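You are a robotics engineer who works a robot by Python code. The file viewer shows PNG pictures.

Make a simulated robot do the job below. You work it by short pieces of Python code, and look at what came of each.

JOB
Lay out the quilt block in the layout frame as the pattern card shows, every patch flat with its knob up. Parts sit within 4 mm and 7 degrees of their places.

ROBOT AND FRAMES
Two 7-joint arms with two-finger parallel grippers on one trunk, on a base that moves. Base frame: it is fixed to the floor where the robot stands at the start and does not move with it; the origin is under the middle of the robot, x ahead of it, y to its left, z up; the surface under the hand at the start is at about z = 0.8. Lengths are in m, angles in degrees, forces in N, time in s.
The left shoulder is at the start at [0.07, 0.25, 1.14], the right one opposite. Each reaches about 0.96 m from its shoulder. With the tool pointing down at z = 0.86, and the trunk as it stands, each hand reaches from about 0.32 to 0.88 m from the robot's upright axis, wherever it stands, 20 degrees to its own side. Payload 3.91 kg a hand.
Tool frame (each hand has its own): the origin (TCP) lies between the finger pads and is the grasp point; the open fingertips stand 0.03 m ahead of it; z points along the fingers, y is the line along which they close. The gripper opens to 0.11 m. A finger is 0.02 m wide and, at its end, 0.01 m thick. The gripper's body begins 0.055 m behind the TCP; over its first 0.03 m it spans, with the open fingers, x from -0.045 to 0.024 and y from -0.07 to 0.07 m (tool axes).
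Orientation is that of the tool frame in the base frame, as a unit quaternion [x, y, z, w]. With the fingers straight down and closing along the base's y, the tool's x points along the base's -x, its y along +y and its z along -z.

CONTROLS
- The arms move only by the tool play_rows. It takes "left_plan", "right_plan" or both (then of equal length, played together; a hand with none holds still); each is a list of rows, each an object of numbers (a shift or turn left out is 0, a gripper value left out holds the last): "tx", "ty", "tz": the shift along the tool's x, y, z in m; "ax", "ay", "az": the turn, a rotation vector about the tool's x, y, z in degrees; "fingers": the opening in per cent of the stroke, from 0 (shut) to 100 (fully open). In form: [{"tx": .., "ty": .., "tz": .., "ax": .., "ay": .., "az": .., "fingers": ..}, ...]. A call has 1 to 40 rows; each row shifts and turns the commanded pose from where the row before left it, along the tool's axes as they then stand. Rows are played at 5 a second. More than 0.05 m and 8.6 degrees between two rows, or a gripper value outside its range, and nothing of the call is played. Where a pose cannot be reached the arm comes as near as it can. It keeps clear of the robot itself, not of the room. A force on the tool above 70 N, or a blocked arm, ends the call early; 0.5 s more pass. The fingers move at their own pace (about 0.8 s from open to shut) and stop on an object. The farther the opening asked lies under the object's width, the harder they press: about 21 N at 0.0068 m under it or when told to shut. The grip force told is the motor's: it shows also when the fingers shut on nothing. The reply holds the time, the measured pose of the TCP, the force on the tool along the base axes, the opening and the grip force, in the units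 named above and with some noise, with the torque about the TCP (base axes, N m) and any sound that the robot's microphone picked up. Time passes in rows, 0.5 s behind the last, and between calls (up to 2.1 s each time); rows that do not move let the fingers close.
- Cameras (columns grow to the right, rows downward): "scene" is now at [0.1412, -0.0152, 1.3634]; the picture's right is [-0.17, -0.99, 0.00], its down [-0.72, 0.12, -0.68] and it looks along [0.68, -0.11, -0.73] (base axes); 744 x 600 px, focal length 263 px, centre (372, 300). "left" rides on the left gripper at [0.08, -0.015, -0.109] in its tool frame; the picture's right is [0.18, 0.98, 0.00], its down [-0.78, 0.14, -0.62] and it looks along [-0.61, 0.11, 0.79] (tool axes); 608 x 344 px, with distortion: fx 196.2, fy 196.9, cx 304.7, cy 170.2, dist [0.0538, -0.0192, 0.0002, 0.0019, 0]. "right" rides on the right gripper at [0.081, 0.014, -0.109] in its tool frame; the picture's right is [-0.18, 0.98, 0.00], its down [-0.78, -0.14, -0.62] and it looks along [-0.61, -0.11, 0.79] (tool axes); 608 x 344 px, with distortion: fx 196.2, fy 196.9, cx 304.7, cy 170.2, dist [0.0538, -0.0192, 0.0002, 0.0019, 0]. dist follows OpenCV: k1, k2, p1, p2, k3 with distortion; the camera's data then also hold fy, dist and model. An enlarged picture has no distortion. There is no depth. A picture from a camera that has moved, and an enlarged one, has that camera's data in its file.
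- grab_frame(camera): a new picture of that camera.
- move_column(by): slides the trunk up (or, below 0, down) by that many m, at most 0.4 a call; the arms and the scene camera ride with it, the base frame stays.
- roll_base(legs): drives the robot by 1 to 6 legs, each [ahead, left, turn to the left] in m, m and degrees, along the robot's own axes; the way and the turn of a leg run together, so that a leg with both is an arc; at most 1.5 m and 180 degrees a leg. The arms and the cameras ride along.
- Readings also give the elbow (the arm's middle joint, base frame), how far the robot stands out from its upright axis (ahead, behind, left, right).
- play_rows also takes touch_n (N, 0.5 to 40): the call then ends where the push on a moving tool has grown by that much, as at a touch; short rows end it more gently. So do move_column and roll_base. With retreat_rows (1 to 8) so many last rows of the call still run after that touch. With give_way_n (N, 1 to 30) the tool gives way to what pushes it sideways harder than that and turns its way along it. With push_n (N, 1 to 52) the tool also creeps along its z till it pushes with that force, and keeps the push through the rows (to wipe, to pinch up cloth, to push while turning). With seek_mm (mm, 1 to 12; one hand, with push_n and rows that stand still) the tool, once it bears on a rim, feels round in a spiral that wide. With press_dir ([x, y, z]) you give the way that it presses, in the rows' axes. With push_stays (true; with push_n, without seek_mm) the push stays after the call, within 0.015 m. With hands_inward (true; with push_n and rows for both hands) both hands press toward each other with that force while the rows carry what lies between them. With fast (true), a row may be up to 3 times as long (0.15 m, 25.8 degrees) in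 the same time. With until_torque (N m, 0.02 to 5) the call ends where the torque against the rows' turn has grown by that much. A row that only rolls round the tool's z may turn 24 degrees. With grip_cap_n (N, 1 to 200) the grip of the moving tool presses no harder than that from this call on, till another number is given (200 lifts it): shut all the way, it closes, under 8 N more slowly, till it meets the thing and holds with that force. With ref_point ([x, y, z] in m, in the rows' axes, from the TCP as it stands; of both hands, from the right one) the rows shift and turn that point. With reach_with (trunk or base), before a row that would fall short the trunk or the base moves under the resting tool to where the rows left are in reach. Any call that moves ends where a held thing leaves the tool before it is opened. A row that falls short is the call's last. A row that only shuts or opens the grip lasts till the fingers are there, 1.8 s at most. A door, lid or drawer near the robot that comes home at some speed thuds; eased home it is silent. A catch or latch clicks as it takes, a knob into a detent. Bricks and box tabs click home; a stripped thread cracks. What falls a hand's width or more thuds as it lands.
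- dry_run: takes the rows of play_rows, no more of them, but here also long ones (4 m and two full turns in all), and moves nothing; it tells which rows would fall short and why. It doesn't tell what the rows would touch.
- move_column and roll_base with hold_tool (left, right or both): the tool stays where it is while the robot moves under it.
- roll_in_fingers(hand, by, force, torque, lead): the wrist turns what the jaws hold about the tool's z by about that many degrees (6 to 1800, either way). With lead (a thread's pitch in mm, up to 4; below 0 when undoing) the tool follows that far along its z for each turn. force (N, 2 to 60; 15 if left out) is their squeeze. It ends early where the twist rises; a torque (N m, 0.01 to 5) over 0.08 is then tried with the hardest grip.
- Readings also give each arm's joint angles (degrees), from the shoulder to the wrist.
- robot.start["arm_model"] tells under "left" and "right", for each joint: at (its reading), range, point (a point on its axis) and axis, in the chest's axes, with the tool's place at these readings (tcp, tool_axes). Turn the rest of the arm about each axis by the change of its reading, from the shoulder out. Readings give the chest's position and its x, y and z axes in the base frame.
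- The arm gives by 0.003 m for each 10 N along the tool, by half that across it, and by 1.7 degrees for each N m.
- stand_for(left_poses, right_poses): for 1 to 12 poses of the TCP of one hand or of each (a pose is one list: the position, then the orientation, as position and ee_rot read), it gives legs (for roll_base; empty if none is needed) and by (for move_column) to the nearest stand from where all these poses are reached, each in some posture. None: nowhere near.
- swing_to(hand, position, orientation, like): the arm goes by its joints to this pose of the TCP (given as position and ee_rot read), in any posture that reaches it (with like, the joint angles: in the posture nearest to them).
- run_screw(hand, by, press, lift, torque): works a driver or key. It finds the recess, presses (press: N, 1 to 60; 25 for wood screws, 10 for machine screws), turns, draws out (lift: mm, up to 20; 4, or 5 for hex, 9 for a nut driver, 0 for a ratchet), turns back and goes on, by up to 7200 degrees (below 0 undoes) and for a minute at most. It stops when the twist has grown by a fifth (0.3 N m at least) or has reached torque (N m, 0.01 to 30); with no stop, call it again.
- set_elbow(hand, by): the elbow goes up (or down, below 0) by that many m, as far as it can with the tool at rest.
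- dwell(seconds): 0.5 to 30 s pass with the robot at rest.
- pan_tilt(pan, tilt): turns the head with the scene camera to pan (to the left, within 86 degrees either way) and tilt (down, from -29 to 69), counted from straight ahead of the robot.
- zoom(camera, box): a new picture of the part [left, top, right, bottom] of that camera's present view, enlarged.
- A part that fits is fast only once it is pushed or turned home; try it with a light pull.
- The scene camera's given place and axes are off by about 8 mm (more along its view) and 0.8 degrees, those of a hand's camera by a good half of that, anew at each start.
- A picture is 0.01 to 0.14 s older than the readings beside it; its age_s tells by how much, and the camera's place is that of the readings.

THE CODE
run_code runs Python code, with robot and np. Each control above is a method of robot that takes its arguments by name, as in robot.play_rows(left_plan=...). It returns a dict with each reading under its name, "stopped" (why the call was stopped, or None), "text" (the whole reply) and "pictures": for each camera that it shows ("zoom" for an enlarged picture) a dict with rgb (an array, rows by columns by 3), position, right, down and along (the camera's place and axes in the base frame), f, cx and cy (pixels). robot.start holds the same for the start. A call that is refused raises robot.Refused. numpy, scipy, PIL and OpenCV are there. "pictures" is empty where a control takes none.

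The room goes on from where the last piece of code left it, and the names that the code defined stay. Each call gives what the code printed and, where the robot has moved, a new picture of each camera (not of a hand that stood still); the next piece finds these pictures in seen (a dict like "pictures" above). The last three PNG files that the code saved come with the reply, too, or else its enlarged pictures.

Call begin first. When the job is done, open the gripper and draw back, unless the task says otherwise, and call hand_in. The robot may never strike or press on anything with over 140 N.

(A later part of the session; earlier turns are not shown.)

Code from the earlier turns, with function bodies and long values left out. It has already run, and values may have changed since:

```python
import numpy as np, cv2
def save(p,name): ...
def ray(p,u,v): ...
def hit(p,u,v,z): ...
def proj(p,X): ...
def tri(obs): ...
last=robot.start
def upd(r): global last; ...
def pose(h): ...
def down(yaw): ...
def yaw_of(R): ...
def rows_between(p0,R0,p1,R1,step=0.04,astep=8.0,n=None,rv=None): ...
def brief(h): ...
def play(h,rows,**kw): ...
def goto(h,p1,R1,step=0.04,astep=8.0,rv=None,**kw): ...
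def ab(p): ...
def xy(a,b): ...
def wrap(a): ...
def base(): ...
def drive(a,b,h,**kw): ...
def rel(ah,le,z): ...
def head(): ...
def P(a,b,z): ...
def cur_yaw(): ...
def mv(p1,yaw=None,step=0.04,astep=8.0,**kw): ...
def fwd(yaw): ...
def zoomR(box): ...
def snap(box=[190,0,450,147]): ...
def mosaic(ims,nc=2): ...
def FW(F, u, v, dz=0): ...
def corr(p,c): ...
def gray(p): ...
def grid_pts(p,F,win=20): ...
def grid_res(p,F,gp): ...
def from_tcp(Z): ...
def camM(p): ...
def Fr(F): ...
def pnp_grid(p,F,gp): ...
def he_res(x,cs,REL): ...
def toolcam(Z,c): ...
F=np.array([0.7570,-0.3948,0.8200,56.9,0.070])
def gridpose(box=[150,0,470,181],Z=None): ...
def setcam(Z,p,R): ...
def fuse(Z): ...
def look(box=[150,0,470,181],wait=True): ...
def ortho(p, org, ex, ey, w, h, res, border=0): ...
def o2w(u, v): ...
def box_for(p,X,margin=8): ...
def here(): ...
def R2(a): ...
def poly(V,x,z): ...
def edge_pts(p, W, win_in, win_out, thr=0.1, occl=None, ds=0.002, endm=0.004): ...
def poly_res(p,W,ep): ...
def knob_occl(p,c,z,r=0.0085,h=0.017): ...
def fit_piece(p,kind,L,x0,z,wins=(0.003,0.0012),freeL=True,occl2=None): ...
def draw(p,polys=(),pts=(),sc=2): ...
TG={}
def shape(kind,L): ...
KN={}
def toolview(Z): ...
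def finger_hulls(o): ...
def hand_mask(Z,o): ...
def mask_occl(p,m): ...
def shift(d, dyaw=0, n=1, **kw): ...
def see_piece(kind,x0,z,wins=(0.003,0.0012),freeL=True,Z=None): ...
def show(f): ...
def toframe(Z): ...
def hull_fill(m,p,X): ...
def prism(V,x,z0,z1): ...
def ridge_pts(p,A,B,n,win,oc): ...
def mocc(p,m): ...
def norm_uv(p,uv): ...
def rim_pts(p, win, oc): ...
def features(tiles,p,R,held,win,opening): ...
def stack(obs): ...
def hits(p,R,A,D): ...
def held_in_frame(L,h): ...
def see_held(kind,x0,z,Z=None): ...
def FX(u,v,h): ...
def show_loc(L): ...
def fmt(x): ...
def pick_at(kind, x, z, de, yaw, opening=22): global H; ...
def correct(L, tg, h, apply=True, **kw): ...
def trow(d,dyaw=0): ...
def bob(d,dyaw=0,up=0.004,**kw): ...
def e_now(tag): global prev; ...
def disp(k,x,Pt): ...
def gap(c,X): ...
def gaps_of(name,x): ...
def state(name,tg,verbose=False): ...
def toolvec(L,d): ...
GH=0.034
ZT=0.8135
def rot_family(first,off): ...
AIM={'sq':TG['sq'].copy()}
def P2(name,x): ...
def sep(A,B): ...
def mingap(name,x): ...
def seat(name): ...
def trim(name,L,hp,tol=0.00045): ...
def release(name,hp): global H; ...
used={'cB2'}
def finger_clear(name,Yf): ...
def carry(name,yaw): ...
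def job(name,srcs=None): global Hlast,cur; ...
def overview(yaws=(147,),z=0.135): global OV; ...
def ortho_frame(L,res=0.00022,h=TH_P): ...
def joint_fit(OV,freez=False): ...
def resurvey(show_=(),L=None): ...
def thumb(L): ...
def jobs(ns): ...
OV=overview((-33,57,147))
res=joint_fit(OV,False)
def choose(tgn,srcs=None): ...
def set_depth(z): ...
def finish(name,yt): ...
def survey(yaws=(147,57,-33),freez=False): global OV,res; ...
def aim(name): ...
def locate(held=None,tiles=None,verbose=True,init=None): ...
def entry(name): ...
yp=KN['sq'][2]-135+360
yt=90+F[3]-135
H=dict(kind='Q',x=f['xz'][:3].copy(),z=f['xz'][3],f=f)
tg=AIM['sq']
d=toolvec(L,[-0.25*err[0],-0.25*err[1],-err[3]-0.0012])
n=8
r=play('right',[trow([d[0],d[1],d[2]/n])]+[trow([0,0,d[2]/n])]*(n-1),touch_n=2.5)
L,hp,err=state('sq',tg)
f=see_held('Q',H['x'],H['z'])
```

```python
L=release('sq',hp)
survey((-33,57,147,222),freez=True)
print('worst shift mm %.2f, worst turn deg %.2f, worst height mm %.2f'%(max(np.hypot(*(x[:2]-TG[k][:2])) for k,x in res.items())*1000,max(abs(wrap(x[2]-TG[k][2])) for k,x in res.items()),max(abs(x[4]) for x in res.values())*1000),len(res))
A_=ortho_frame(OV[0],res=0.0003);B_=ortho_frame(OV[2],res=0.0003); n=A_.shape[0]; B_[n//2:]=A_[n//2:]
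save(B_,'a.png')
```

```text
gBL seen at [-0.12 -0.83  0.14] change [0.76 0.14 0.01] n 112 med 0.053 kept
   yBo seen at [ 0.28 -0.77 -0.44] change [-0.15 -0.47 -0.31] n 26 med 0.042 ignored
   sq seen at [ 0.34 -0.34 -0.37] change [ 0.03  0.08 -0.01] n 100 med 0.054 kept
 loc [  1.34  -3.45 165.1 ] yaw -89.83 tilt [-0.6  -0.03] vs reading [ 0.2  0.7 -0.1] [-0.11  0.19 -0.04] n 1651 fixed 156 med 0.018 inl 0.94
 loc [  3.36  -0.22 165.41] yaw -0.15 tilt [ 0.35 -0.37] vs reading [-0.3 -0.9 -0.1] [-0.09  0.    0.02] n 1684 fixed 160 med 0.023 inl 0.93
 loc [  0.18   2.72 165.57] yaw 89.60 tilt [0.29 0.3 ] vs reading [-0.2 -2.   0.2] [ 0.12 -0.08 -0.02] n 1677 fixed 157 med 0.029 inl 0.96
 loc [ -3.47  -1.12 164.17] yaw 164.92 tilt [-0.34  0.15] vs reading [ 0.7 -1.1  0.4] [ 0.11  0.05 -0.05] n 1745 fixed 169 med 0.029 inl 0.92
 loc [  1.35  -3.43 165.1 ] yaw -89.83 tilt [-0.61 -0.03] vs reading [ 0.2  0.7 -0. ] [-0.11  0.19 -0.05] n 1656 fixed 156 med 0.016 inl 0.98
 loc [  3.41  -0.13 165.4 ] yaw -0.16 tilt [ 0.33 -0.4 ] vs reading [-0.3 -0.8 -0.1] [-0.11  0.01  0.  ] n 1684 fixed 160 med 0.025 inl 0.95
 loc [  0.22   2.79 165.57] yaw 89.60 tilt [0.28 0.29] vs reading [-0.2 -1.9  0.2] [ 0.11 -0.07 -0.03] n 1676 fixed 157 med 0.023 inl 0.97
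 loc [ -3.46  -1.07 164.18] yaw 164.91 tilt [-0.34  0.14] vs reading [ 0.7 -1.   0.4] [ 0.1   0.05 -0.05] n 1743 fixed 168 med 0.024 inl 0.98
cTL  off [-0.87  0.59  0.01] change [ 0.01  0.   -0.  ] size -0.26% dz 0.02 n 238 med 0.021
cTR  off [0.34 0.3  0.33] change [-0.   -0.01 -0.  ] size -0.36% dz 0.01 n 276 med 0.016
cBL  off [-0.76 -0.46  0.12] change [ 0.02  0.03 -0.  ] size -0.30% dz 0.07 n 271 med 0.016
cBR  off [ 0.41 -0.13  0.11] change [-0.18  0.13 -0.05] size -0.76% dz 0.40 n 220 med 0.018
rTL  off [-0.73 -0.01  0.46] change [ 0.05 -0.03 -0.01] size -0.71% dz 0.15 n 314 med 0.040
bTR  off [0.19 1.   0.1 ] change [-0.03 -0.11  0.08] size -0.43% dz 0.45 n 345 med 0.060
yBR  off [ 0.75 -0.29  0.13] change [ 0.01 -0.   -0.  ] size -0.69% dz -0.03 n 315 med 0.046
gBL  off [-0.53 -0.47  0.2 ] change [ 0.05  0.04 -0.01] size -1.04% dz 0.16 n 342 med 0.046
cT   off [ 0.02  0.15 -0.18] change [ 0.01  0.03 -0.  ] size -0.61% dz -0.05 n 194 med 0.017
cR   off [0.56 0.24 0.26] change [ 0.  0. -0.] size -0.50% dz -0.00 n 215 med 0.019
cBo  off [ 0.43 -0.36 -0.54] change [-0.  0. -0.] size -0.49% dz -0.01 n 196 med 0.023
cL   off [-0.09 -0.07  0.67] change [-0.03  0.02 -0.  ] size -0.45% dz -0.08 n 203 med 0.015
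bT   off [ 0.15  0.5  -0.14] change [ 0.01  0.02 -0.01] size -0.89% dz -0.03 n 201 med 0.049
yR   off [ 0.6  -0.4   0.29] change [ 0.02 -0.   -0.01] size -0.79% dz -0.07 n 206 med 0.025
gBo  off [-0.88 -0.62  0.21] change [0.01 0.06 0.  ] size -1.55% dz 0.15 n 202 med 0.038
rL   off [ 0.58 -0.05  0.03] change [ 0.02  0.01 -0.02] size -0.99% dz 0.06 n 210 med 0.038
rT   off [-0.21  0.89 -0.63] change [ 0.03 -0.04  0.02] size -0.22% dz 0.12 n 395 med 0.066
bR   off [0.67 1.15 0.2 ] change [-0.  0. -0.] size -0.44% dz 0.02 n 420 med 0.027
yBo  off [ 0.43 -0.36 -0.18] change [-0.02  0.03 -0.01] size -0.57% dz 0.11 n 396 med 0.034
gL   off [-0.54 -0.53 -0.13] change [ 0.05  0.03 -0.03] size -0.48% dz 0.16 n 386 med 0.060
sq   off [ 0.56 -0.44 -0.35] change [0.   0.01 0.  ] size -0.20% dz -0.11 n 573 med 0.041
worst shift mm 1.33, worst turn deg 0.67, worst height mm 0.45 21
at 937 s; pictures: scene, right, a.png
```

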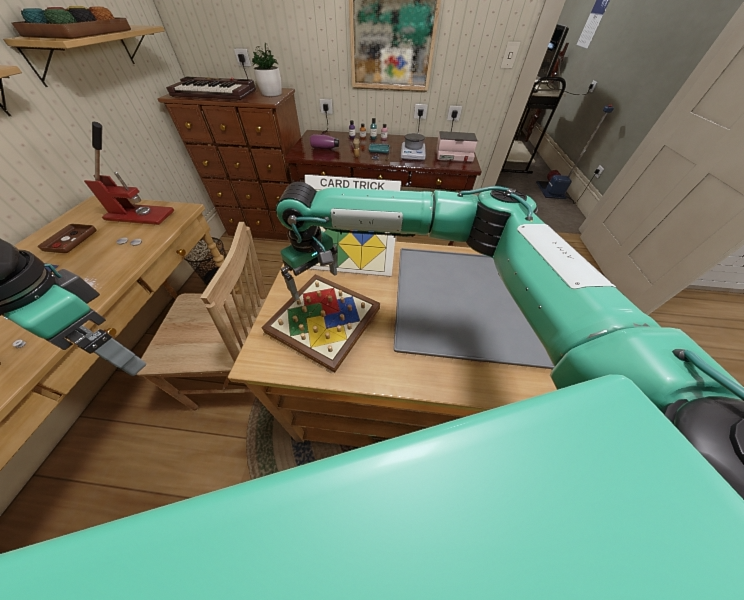

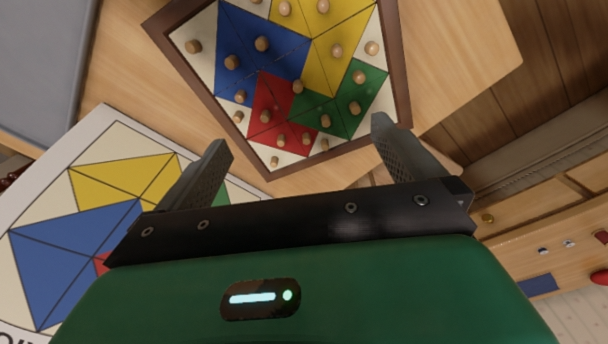

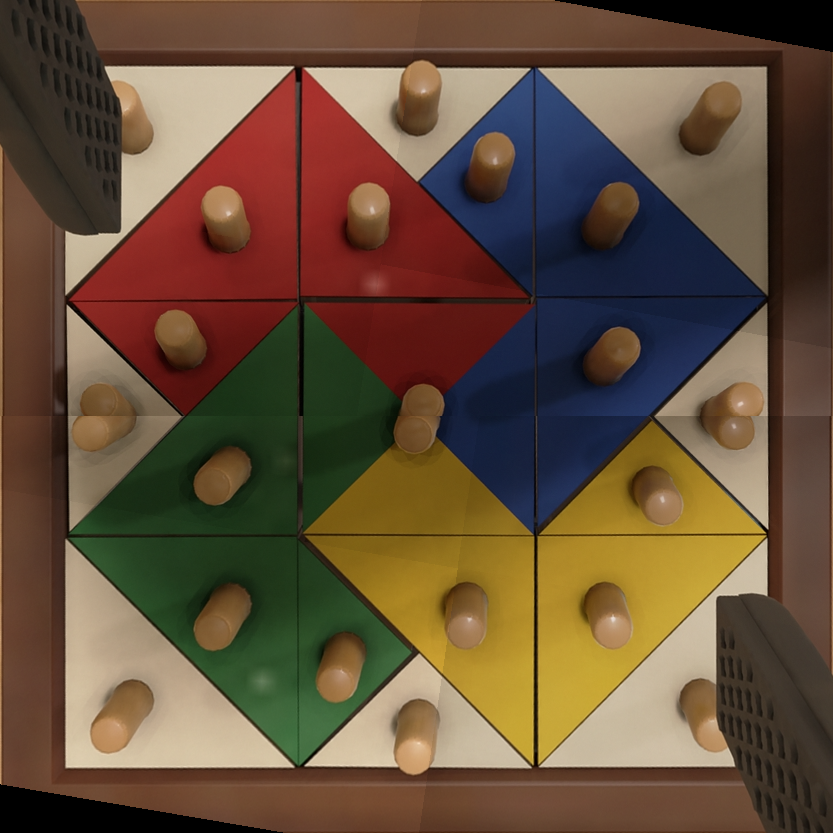

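```python
r=mv(np.r_[pose('right')[0][:2],1.06],190)
r=mv(rel(0.42,-0.28,1.10),170); brief('right'); brief('left')
upd(robot.dwell(seconds=2))
Z=robot.zoom(camera='scene',box=[215,165,475,375])['pictures']['zoom']; save(cv2.resize(Z['rgb'],None,fx=1.5,fy=1.5,interpolation=cv2.INTER_CUBIC),'a.png')
```

```text
right [ 0.8816 -0.0896  1.1   ] yaw 170.4 z-axis [ 0.0053 -0.0085 -0.9999] F [0.2, 1.0, -0.5] open 0.11 gf 0.0 q [87.7, 65.1, -75.0, 130.7, -81.9, 100.0, -92.4] elbow [0.9828, 0.2691, 1.2244]
left [ 1.0164 -0.6523  1.13  ] yaw 151.8 z-axis [ 0.0005  0.0019 -1.    ] F [0.5, 0.6, 0.0] open 0.1099 gf 0.1 q [87.8, 69.1, -69.2, 132.4, 102.2, -104.2, 24.8] elbow [1.251, -0.928, 1.224]
at 943 s; pictures: scene, right, a.png
```

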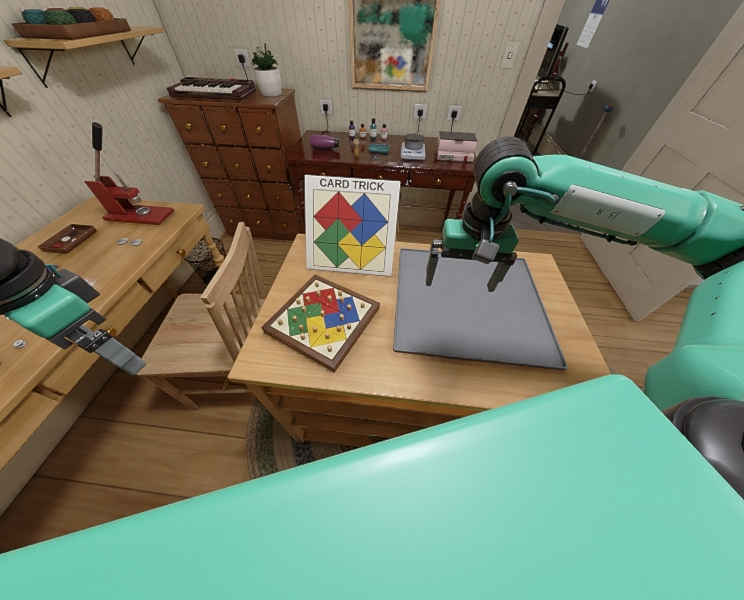

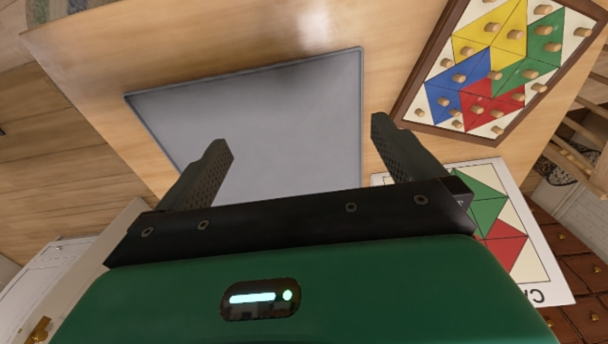

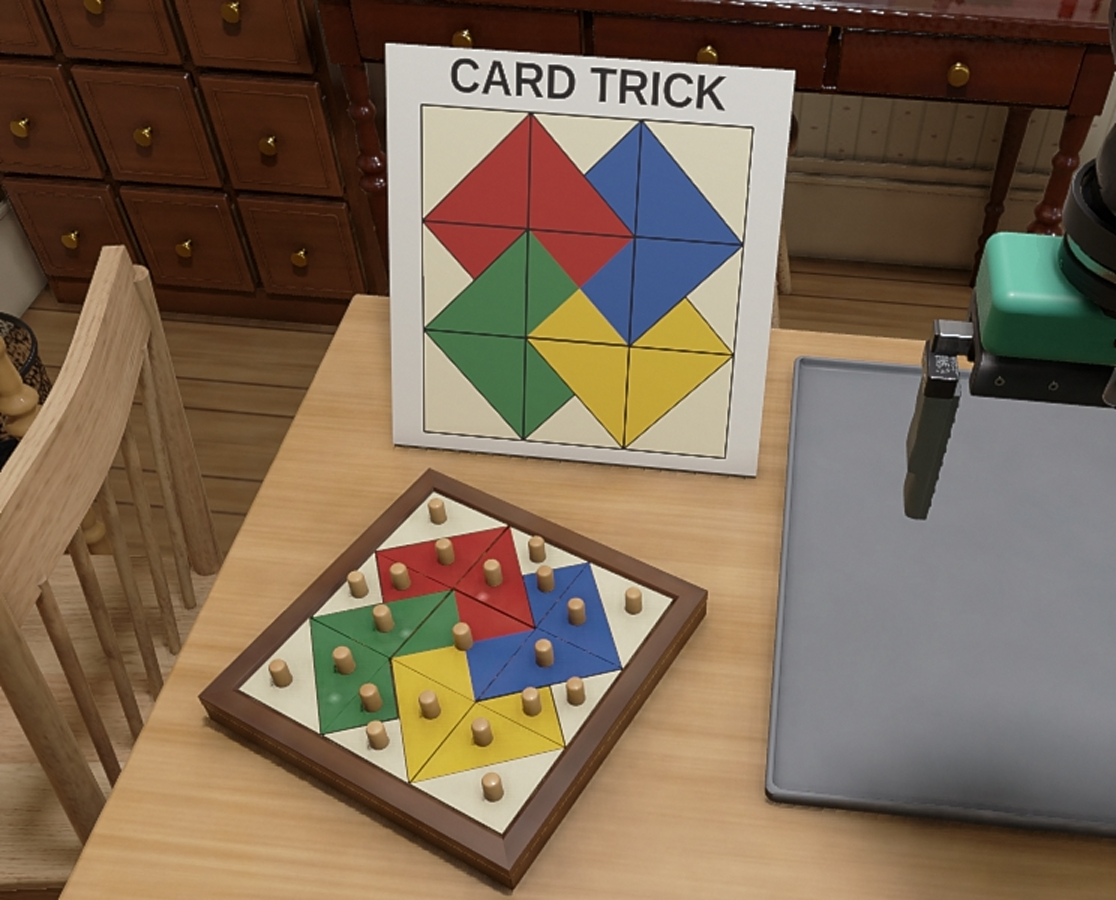

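Request:
hand_in()

```text
Handed in.
```

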